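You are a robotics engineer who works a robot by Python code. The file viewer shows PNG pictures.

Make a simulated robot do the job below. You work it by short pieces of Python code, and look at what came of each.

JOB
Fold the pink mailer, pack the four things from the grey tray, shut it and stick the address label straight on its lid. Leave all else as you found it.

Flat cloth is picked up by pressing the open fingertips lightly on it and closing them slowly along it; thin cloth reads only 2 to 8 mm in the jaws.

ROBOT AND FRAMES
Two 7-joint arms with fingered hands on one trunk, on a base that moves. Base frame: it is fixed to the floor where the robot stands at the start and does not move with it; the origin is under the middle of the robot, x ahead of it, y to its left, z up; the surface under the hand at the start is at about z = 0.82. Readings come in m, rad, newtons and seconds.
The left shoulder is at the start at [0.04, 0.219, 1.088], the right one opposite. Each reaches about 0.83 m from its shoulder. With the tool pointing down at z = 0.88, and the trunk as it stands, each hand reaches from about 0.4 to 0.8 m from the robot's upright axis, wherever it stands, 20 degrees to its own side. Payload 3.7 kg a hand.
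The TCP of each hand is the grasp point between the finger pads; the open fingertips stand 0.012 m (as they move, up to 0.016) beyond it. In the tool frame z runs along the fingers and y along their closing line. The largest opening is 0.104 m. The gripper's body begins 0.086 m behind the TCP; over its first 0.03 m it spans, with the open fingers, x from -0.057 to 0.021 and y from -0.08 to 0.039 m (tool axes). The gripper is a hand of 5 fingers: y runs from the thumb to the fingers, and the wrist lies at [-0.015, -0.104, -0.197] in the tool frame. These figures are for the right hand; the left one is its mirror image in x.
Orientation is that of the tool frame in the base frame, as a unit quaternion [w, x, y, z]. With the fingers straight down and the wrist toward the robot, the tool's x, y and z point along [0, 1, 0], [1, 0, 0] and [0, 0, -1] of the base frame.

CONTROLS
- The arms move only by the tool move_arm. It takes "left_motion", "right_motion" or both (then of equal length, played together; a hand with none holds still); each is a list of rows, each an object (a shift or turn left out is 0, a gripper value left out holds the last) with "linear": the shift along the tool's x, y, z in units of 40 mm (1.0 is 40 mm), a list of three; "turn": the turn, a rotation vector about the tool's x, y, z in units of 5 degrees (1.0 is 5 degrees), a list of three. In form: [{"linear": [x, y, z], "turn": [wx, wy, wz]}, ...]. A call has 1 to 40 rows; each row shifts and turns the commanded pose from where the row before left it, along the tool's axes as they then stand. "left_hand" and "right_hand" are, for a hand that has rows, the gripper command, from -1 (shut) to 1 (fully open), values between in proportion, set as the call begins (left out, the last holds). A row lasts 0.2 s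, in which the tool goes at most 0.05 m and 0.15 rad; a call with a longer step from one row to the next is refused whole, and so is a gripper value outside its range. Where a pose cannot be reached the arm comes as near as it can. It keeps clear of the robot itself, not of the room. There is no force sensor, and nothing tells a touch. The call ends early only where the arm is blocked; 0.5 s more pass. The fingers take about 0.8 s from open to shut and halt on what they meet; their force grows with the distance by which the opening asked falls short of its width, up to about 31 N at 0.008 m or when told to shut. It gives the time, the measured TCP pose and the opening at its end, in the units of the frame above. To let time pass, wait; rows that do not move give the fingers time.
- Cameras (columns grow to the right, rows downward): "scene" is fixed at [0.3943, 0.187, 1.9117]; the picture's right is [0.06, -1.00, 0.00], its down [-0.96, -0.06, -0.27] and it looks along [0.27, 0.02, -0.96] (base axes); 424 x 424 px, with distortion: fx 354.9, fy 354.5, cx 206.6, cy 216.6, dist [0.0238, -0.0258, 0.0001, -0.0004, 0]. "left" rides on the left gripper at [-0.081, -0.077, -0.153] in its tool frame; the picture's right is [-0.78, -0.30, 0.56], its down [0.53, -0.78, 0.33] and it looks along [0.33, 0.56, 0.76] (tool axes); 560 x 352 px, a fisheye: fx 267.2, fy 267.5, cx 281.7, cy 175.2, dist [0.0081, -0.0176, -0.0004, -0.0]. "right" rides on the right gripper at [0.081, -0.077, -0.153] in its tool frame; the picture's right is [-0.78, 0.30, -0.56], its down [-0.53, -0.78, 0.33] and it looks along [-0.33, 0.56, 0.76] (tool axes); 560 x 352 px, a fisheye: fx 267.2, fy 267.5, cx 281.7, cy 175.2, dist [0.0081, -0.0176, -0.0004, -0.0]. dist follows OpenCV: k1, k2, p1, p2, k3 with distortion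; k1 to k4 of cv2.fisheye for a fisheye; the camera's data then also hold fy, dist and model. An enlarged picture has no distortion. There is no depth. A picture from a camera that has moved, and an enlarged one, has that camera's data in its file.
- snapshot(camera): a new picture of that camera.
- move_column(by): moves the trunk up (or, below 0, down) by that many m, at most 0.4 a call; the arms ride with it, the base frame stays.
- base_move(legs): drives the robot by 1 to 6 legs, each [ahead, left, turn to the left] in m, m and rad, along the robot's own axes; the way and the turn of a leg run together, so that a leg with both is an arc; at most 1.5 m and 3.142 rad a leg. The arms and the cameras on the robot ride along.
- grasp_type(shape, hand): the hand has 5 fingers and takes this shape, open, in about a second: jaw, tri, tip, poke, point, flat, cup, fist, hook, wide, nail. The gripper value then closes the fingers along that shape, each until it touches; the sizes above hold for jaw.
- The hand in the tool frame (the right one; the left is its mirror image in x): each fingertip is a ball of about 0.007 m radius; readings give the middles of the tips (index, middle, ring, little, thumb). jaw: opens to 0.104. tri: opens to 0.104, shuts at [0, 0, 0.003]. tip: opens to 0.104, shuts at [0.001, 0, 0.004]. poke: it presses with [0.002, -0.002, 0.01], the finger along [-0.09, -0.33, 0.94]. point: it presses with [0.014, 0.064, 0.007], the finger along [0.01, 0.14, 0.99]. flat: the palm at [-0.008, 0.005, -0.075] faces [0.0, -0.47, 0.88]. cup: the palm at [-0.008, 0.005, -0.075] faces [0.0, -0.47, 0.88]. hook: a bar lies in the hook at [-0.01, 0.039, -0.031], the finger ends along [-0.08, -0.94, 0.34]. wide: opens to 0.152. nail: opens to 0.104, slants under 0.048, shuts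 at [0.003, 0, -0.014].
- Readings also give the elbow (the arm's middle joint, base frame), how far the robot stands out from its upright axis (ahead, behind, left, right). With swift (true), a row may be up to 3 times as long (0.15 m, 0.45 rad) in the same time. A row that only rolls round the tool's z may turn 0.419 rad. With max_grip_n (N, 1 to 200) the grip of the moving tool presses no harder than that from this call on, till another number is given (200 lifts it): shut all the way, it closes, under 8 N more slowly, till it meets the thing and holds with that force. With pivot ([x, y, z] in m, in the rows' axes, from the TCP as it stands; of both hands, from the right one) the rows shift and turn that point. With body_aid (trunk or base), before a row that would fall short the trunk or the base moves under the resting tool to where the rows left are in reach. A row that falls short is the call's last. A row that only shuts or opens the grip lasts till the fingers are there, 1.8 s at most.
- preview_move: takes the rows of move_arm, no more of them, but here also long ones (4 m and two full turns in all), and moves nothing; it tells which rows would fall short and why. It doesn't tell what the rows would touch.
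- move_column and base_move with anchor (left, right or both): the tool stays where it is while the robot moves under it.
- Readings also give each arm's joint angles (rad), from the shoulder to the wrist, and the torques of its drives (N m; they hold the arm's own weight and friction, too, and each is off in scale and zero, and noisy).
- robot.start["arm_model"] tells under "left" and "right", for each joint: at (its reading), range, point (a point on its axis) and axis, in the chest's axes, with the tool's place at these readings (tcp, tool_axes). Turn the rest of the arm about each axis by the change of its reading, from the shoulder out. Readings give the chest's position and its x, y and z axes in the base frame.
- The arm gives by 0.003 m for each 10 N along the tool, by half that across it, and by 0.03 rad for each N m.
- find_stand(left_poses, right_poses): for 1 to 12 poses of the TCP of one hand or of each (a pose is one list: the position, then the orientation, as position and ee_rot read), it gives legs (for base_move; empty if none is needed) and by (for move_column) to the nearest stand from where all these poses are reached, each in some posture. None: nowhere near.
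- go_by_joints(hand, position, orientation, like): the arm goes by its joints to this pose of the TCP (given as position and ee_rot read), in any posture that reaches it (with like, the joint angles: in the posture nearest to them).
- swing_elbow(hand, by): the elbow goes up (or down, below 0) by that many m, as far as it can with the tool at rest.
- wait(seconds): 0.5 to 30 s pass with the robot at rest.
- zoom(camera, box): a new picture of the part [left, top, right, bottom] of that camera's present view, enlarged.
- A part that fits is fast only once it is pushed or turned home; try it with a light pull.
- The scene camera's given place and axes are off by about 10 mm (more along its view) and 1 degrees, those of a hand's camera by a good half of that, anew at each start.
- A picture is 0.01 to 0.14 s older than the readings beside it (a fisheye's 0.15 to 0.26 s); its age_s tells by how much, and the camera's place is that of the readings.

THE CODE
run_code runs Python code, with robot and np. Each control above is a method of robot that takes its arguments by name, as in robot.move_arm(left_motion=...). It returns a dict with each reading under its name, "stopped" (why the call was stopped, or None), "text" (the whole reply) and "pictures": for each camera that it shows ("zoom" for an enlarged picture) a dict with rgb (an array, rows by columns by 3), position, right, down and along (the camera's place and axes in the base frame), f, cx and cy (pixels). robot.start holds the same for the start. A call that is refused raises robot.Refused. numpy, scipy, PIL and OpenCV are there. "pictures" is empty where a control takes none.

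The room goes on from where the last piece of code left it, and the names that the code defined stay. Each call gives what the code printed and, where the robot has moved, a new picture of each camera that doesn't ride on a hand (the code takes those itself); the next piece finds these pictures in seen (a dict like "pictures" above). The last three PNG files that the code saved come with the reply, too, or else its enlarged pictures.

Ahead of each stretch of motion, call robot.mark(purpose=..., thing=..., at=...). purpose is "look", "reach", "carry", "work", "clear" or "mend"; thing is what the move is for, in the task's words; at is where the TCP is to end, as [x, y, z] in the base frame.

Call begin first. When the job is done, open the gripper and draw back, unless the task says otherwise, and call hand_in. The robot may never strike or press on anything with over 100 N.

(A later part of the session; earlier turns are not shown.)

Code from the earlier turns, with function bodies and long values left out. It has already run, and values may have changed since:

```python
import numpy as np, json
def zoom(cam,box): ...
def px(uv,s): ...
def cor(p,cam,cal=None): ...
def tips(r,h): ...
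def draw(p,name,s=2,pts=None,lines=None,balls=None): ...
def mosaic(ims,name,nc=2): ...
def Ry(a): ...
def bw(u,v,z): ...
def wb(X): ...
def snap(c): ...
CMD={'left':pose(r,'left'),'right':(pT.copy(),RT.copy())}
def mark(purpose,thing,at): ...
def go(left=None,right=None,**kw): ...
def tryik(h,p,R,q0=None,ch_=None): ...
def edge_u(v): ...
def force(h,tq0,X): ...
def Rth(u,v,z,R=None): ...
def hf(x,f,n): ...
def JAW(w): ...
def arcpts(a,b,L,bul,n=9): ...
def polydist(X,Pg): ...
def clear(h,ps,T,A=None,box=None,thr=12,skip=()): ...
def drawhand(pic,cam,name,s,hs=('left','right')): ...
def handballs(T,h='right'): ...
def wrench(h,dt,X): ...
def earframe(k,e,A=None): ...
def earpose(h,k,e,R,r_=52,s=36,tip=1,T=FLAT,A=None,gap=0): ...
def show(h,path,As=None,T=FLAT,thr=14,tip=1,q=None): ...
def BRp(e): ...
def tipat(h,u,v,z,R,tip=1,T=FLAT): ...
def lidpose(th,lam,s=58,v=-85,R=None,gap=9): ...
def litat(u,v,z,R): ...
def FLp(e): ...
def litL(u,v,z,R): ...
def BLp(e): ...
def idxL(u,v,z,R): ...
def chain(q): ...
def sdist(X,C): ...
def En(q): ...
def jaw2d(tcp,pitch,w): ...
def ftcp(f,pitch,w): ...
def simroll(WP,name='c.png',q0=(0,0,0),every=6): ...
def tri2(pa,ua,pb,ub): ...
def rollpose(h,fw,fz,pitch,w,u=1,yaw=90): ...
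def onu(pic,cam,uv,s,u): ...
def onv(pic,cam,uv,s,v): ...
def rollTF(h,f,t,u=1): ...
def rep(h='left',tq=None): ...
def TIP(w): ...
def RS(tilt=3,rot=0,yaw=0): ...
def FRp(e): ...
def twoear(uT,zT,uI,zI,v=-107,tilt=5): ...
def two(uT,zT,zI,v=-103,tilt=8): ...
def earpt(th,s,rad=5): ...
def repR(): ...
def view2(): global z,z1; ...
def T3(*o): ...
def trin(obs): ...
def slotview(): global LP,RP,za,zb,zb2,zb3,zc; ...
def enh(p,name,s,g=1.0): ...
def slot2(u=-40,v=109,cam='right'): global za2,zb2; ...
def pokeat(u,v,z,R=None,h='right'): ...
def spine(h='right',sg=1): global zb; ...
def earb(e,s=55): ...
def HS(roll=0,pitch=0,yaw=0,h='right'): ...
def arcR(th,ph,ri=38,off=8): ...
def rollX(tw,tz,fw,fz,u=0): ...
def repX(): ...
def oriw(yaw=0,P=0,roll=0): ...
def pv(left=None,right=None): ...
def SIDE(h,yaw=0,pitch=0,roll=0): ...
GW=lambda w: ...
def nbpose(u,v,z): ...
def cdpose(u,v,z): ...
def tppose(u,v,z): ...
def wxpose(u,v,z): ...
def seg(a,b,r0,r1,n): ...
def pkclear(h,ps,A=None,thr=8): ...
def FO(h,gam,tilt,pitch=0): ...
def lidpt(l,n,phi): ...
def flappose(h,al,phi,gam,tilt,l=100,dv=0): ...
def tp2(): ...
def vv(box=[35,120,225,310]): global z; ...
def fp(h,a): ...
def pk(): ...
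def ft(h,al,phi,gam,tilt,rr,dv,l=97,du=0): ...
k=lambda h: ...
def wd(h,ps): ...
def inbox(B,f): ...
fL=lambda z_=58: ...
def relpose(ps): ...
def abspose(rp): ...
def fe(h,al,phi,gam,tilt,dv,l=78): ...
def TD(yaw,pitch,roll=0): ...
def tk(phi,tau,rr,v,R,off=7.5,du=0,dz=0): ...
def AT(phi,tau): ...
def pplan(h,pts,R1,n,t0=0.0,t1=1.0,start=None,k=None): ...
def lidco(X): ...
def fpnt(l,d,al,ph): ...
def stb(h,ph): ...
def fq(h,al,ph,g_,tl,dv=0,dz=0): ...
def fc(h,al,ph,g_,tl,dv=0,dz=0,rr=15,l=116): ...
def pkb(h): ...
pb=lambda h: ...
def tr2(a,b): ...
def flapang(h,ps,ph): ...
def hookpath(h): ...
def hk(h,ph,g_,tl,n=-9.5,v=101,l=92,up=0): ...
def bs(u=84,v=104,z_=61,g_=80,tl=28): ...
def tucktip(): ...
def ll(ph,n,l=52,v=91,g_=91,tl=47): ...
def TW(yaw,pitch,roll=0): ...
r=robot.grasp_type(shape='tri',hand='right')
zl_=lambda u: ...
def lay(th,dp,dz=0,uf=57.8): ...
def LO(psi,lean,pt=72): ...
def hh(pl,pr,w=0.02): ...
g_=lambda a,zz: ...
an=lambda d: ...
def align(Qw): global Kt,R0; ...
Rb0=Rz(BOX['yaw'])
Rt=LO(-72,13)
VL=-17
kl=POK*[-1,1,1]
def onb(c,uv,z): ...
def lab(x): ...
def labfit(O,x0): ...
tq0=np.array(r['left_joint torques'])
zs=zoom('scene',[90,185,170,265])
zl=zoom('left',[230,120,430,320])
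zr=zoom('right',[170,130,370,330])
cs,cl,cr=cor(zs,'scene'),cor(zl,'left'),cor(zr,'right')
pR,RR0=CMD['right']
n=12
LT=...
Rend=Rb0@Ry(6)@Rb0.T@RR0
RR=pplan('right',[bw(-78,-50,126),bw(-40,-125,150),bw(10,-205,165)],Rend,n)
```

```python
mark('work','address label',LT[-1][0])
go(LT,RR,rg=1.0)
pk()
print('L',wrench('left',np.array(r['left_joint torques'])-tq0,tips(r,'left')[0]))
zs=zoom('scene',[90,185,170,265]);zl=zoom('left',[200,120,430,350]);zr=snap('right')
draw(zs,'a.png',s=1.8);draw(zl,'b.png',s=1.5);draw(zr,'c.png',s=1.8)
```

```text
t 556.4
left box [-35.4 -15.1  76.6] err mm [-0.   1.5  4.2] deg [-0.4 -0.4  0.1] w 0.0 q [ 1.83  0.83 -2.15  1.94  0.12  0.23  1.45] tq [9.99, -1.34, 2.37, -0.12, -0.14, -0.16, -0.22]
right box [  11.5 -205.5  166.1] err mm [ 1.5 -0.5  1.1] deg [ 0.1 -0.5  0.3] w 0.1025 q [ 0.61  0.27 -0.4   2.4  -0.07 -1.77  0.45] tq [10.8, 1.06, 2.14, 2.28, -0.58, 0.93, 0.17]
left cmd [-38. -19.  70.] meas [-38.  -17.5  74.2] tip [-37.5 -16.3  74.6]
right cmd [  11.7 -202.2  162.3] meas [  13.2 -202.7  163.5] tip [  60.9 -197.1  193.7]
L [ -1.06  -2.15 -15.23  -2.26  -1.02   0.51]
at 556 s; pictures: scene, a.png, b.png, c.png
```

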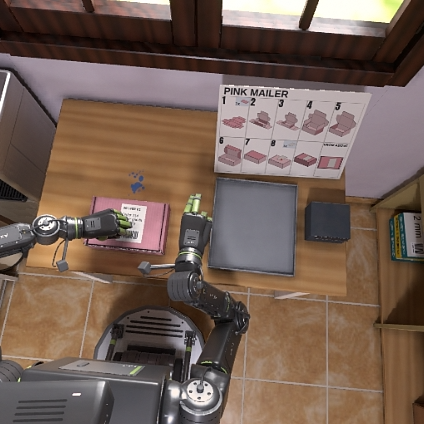

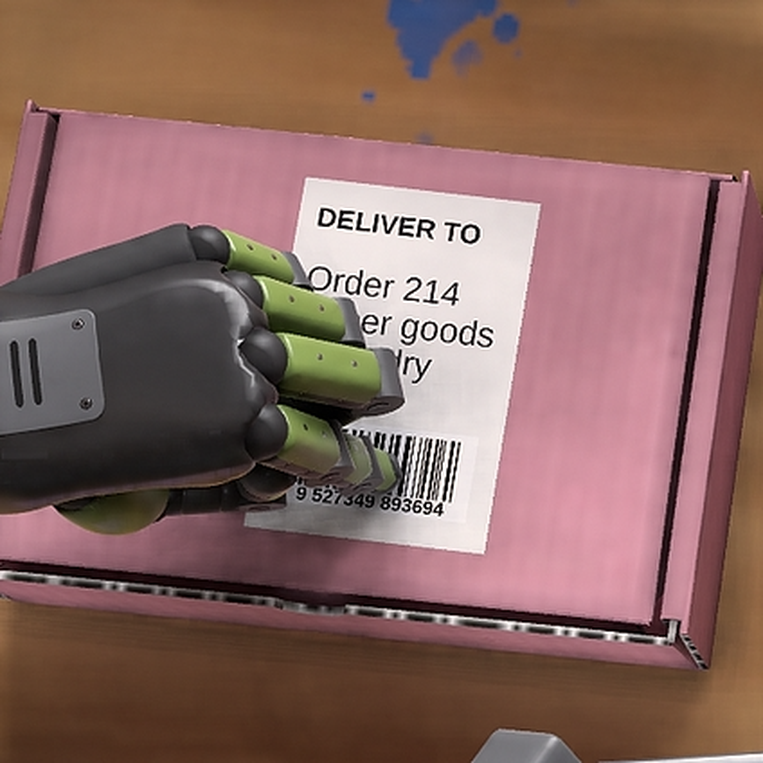

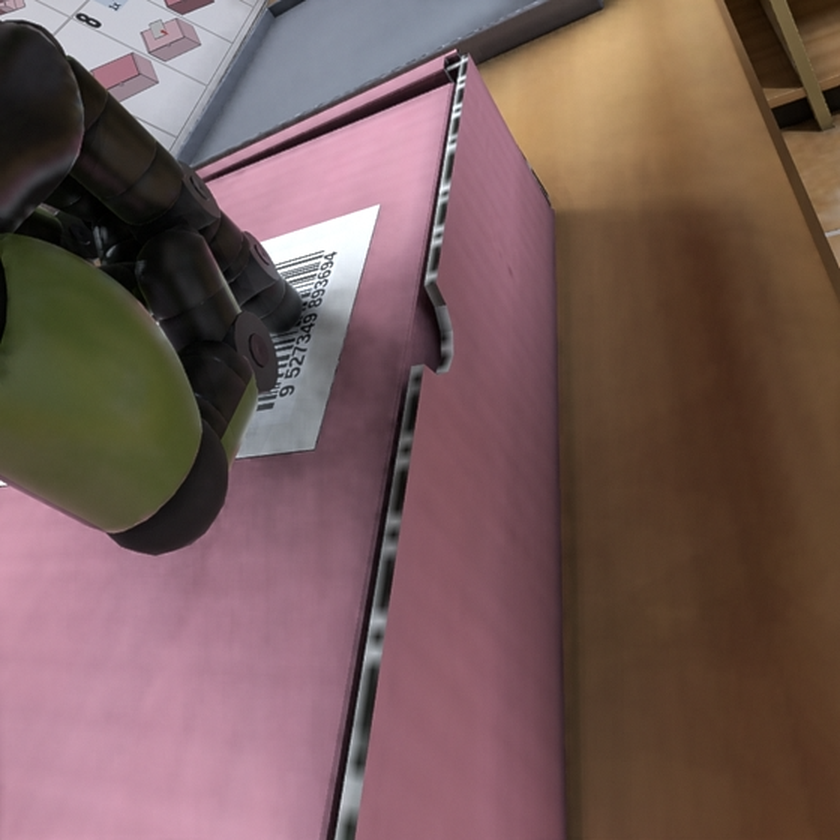

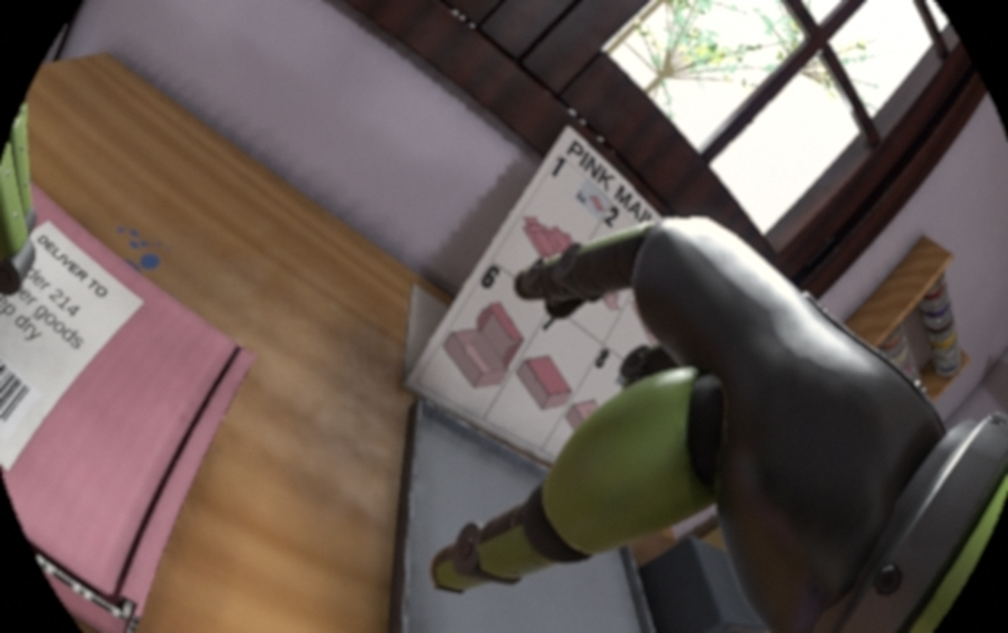

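```python
def zc(u): return 70.5+(u+38)*0.037
pts=[(-43,-40),(42,-40),(42,6),(-43,6)]
cur=(-38,-19);LT=[]
for u,v in pts:
    d=np.hypot(u-cur[0],v-cur[1]);a=np.array(cur,float);b=np.array([u,v],float)
    fr_=[(0.0,11),(0.5,18),(0.97,13)] if d<60 else [(0.0,11),(0.22,19),(0.5,22),(0.78,19),(0.98,13)]
    for f_,dz in fr_:
        q=a+(b-a)*f_;LT.append(pokeat(q[0],q[1],zc(q[0])+dz+2,Rt,'left'))
    LT+= [pokeat(u,v,zc(u)+dz,Rt,'left') for dz in(6,0,0)]
    cur=(u,v)
print(len(LT),min(hh(l_,CMD['right'],0.104)[0] for l_ in LT),set(pkclear('left',l_,thr=3) for l_ in LT))
mark('work','address label',LT[-1][0])
go(LT,None)
pk()
print('L',wrench('left',np.array(r['left_joint torques'])-tq0,tips(r,'left')[0]))
zs=zoom('scene',[90,185,170,265]);zl=zoom('left',[200,120,430,350])
draw(zs,'a.png',s=1.8);draw(zl,'b.png',s=1.5)
```

```text
28 123 {'', 'lid/idxT:0', 'lid/idxT:-6'}
t 562.4
left box [-40.    8.5  76.4] err mm [0.4 0.1 3.7] deg [-0.4 -0.3 -0. ] w 0.0 q [ 1.85  0.9  -2.18  1.96  0.09  0.29  1.45] tq [10.05, -1.45, 2.91, -0.3, -0.08, 0.08, -0.23]
right box [  11.7 -205.4  165.7] err mm [ 1.7 -0.4  0.7] deg [ 0.1 -0.4  0.3] w 0.1025 q [ 0.61  0.26 -0.4   2.4  -0.08 -1.78  0.45] tq [10.61, 1.31, 2.15, 1.84, -0.56, 1.01, 0.17]
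left cmd [-43.    6.   70.3] meas [-42.6   6.1  74. ] tip [-41.    4.9  75. ]
right cmd [  11.7 -202.2  162.3] meas [  13.4 -202.6  163.1] tip [  61.2 -197.   193.2]
L [  0.95  -2.5  -15.15  -2.45  -0.74  -0.05]
at 562 s; pictures: scene, a.png, b.png
```

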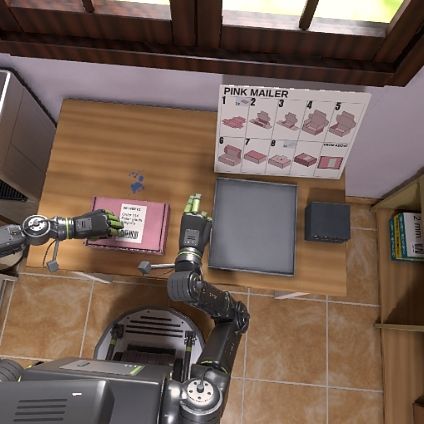

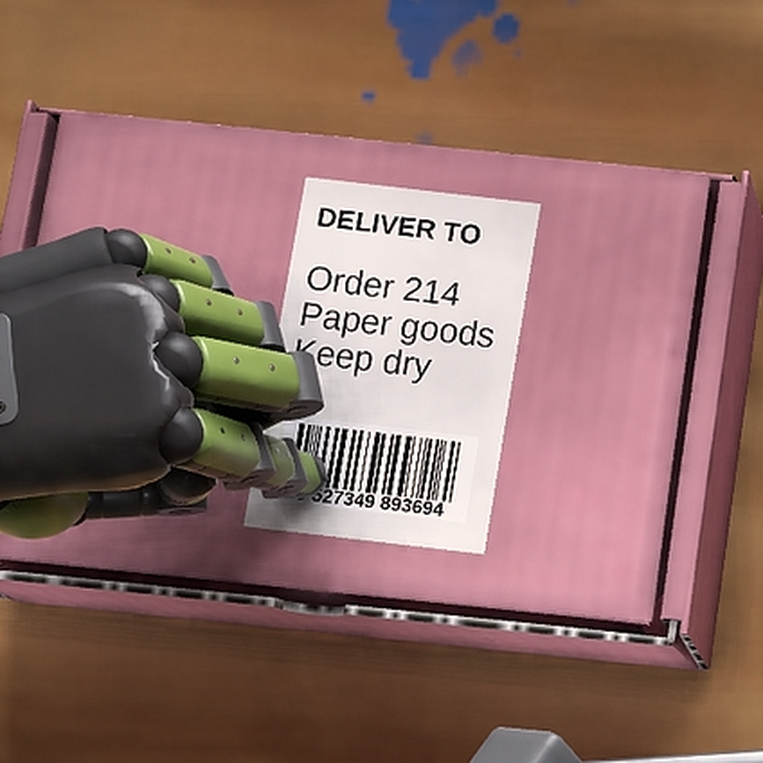

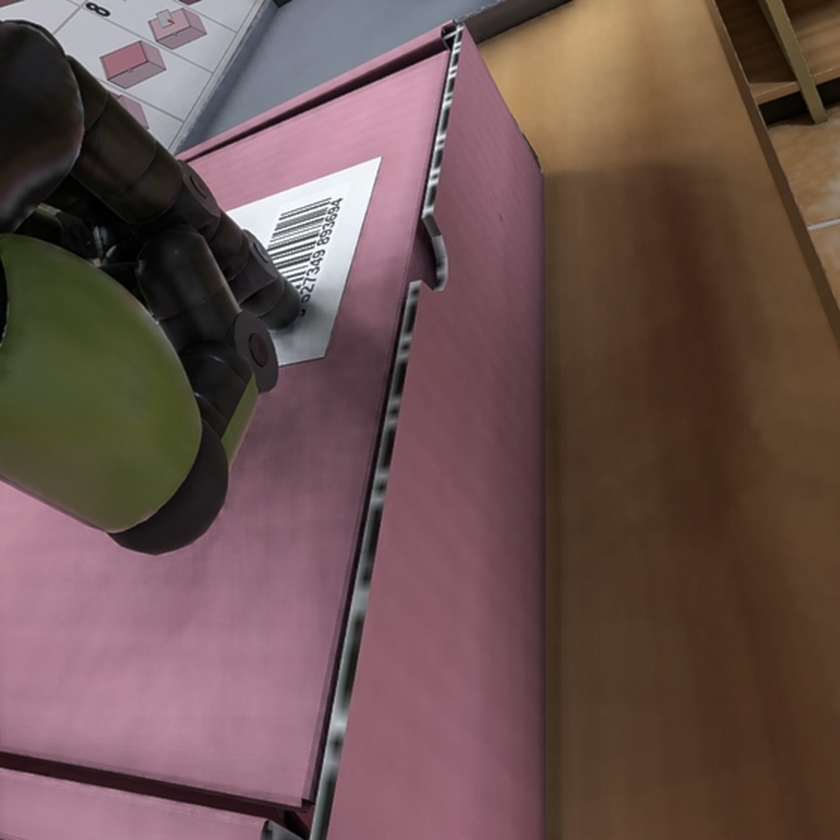

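```python
print('elbow',r['left_elbow'])
Rf=LO(-45,13)
LT=pplan('left',[bw(-42,8,100),bw(-25,70,160),bw(5,160,200)],Rf,11,0.2,1.0,k=kl)
for l_ in LT: print(np.round(wb(l_[0]+l_[1]@kl)),np.round(l_[0]+l_[1]@[0.015,-0.104,-0.197],3),wd('left',l_),pkclear('left',l_,thr=15))
print(clear('left',LT[-1],JAW(0.104),thr=120))
print(pv(LT,None))
```

```text
elbow [0.4316, 0.8492, 1.1346]
[-43.   6.  81.] [0.586 0.631 1.023] 0.373 lid/idxT:4
[-42.   8. 100.] [0.587 0.633 1.042] 0.371 
[-39.  16. 118.] [0.583 0.64  1.061] 0.365 
[-35.  33. 135.] [0.58  0.655 1.078] 0.362 
[-30.  54. 150.] [0.579 0.673 1.093] 0.362 
[-24.  73. 162.] [0.577 0.689 1.106] 0.364 
[-18.  92. 173.] [0.576 0.704 1.118] 0.366 
[-12. 111. 183.] [0.575 0.72  1.129] 0.371 
[ -5. 132. 191.] [0.575 0.736 1.138] 0.377 
[  2. 151. 198.] [0.575 0.75  1.145] 0.383 
[  5. 160. 200.] [0.572 0.755 1.149] 0.382 

every row is in reach
at 562 s; pictures: scene
```

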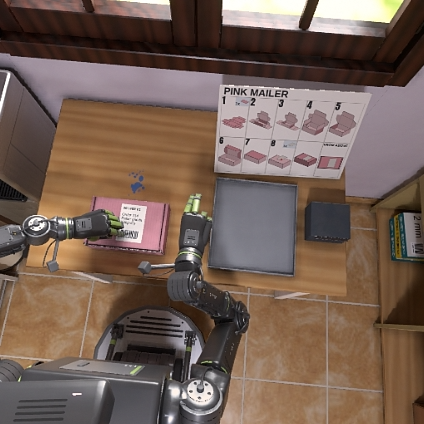

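```python
mark('clear','address label',LT[-1][0])
go(LT,None)
r=robot.grasp_type(shape='jaw',hand='left')
print(r['left_grip_width'],r['right_grip_width'],r['left_shape'],r['stopped'])
zs=zoom('scene',[78,180,178,280]);zl=zoom('left',[230,110,470,350]);sc=snap('scene')
draw(zs,'a.png',s=2.2);draw(zl,'b.png',s=1.6);draw(sc,'c.png',s=2)
```

```text
t 565.0
left box [  6.4 164.9 199.9] err mm [-0.1  1.5 -2.3] deg [-0.4 -0.2  0.2] w 0.0 q [ 2.56  1.15 -2.58  1.92 -0.43  0.41  2.38] tq [10.76, -5.45, 4.32, -1.2, 0.28, -0.6, -0.01]
right box [  11.8 -205.   165.8] err mm [ 1.8 -0.   0.8] deg [ 0.1 -0.4  0.3] w 0.1025 q [ 0.62  0.26 -0.4   2.4  -0.07 -1.78  0.44] tq [10.76, 1.01, 2.03, 2.07, -0.6, 0.95, 0.18]
0.0975 0.1025 jaw None
at 566 s; pictures: scene, a.png, b.png, c.png
```

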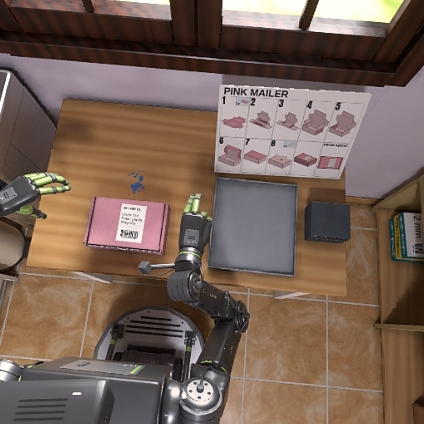

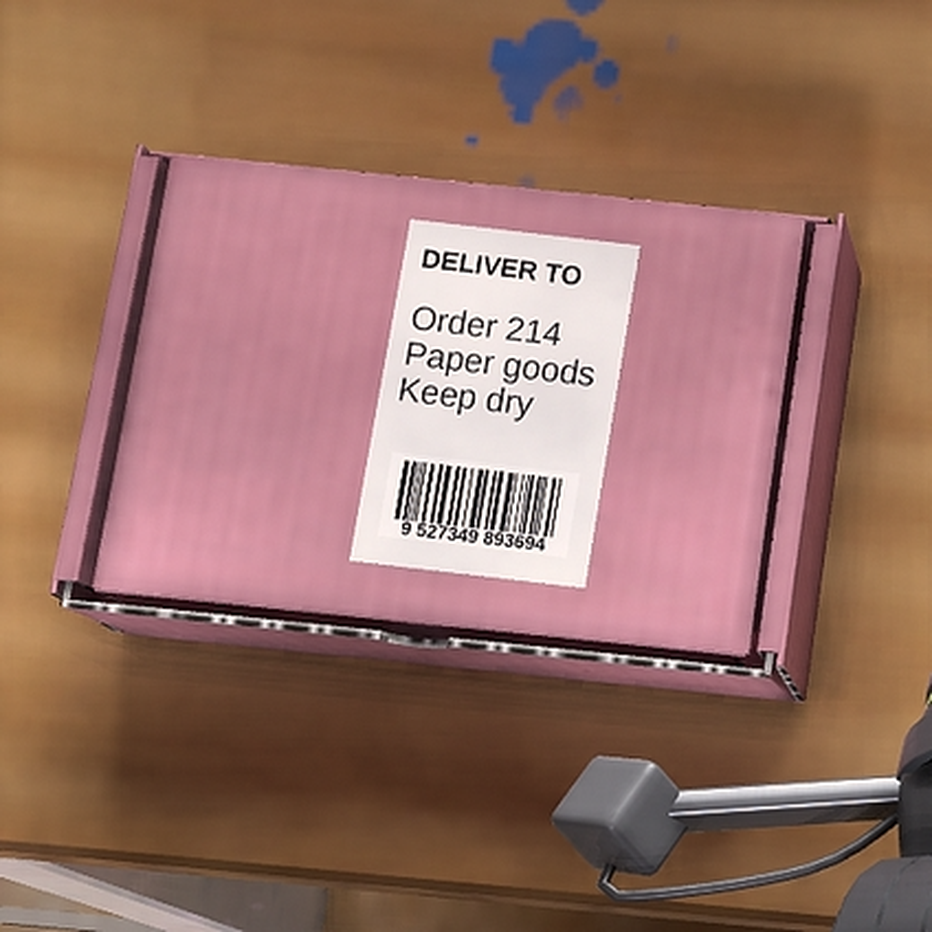

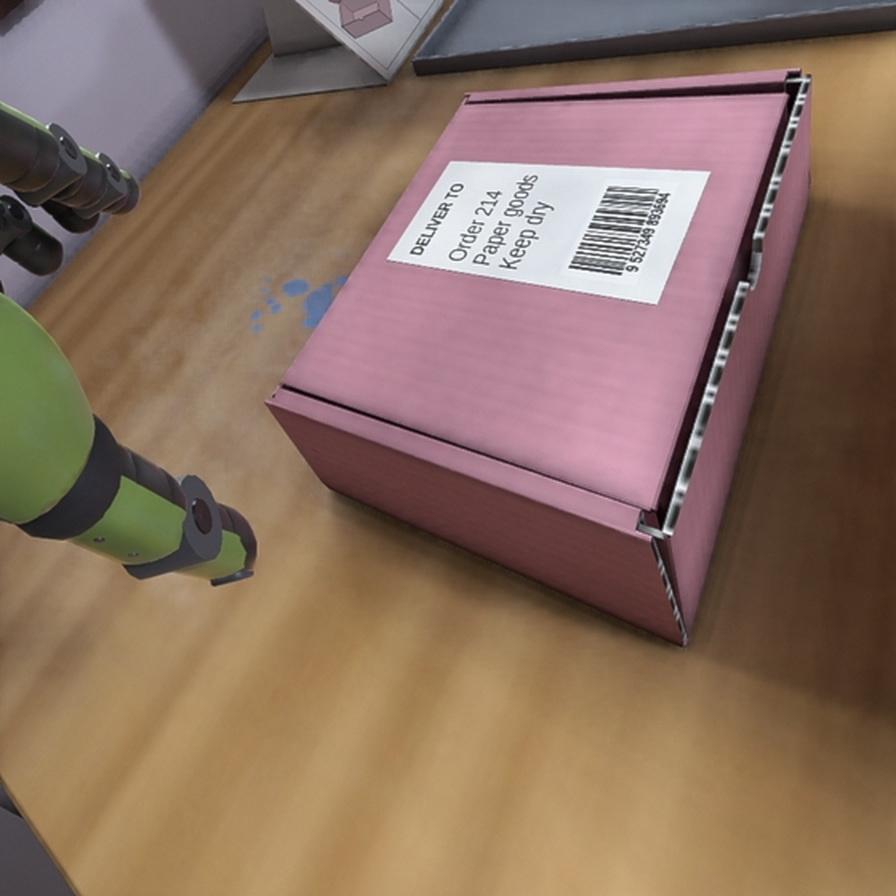

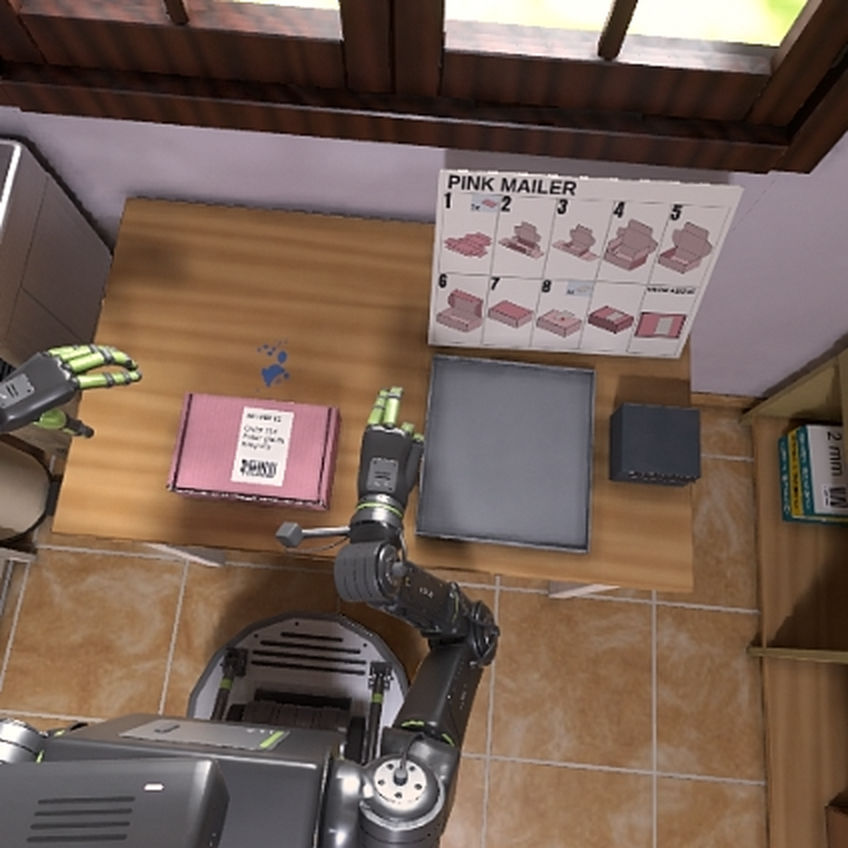

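```python
cs=cor(zs,'scene')
C={k:onb(cs,px(uv,2.2),z) for k,uv,z in(('fl',(410,219),72.8),('fr',(640,245),72.8),('nr',(586,588),69),('nl',(350,560),69),('BL',(169,157),73.2),('BR',(806,222),73.2),('FR',(748,652),68.6),('FL',(92,585),68.6))}
print(C)
an=lambda a,b:np.degrees(np.arctan2(*(C[a]-C[b])[[1,0]]))
print('label sides',an('fl','nl'),an('fr','nr'),'lid sides',an('BL','FL'),an('BR','FR'))
print('label ends',an('fl','fr'),an('nl','nr'),'lid ends',an('BL','BR'),an('FL','FR'))
mosaic([draw(robot.start['pictures']['scene'],'t.png',2),draw(sc,'t.png',2)],'a.png',2)
z2=zoom('left',[310,130,450,270]);draw(z2,'b.png',1.6)
```

```text
{'fl': array([57.6, 23.3, 72.8]), 'fr': array([ 57.1, -53. ,  72.8]), 'nr': array([-57. , -52.6,  69. ]), 'nl': array([-56.3,  23.9,  69. ]), 'BL': array([ 69.8, 105.6,  73.2]), 'BR': array([  70.8, -105.9,   73.2]), 'FR': array([ -71.8, -106.9,   68.6]), 'FL': array([-73.3, 104.3,  68.6])}
label sides -0.3018186982210457 -0.20086080559097783 lid sides 0.5204924138385708 0.4017870990997083
label ends 89.62454155055006 89.47573952486199 lid ends 90.27090001212886 90.40692341026772
at 566 s; pictures: t.png, a.png, b.png
```

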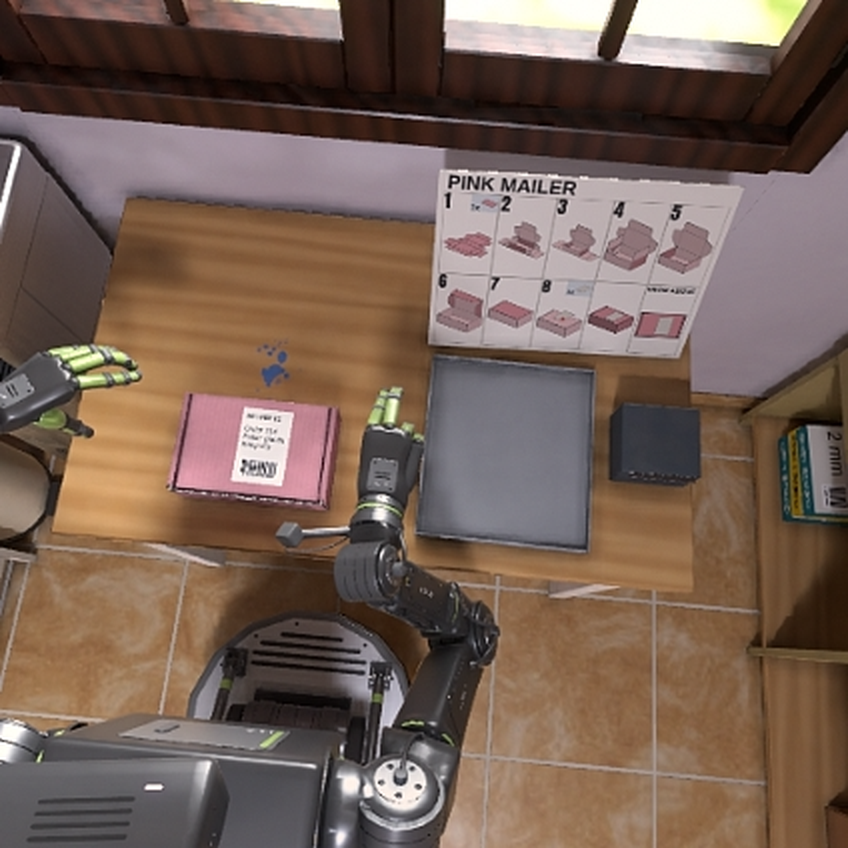

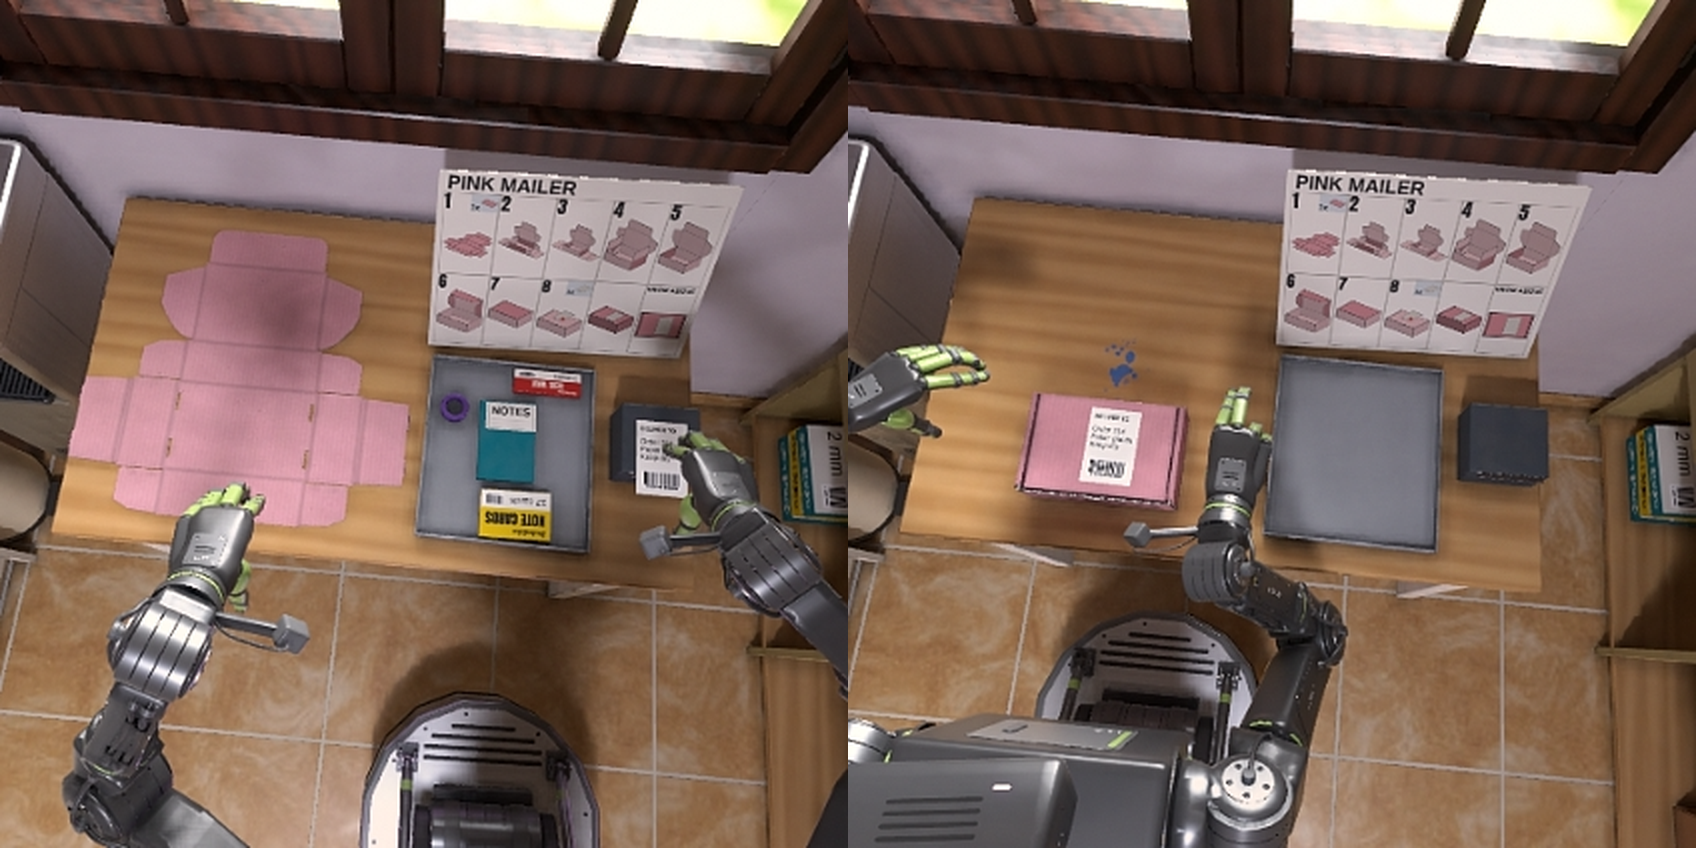

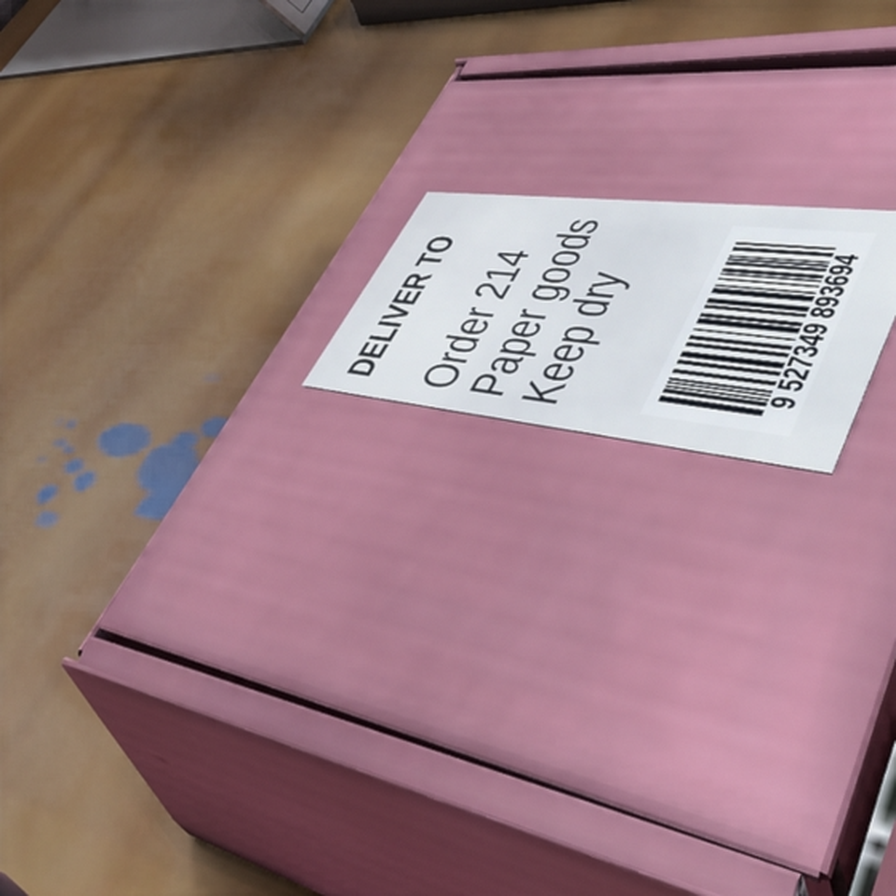

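Request:
hand_in()

```text
Handed in.
```

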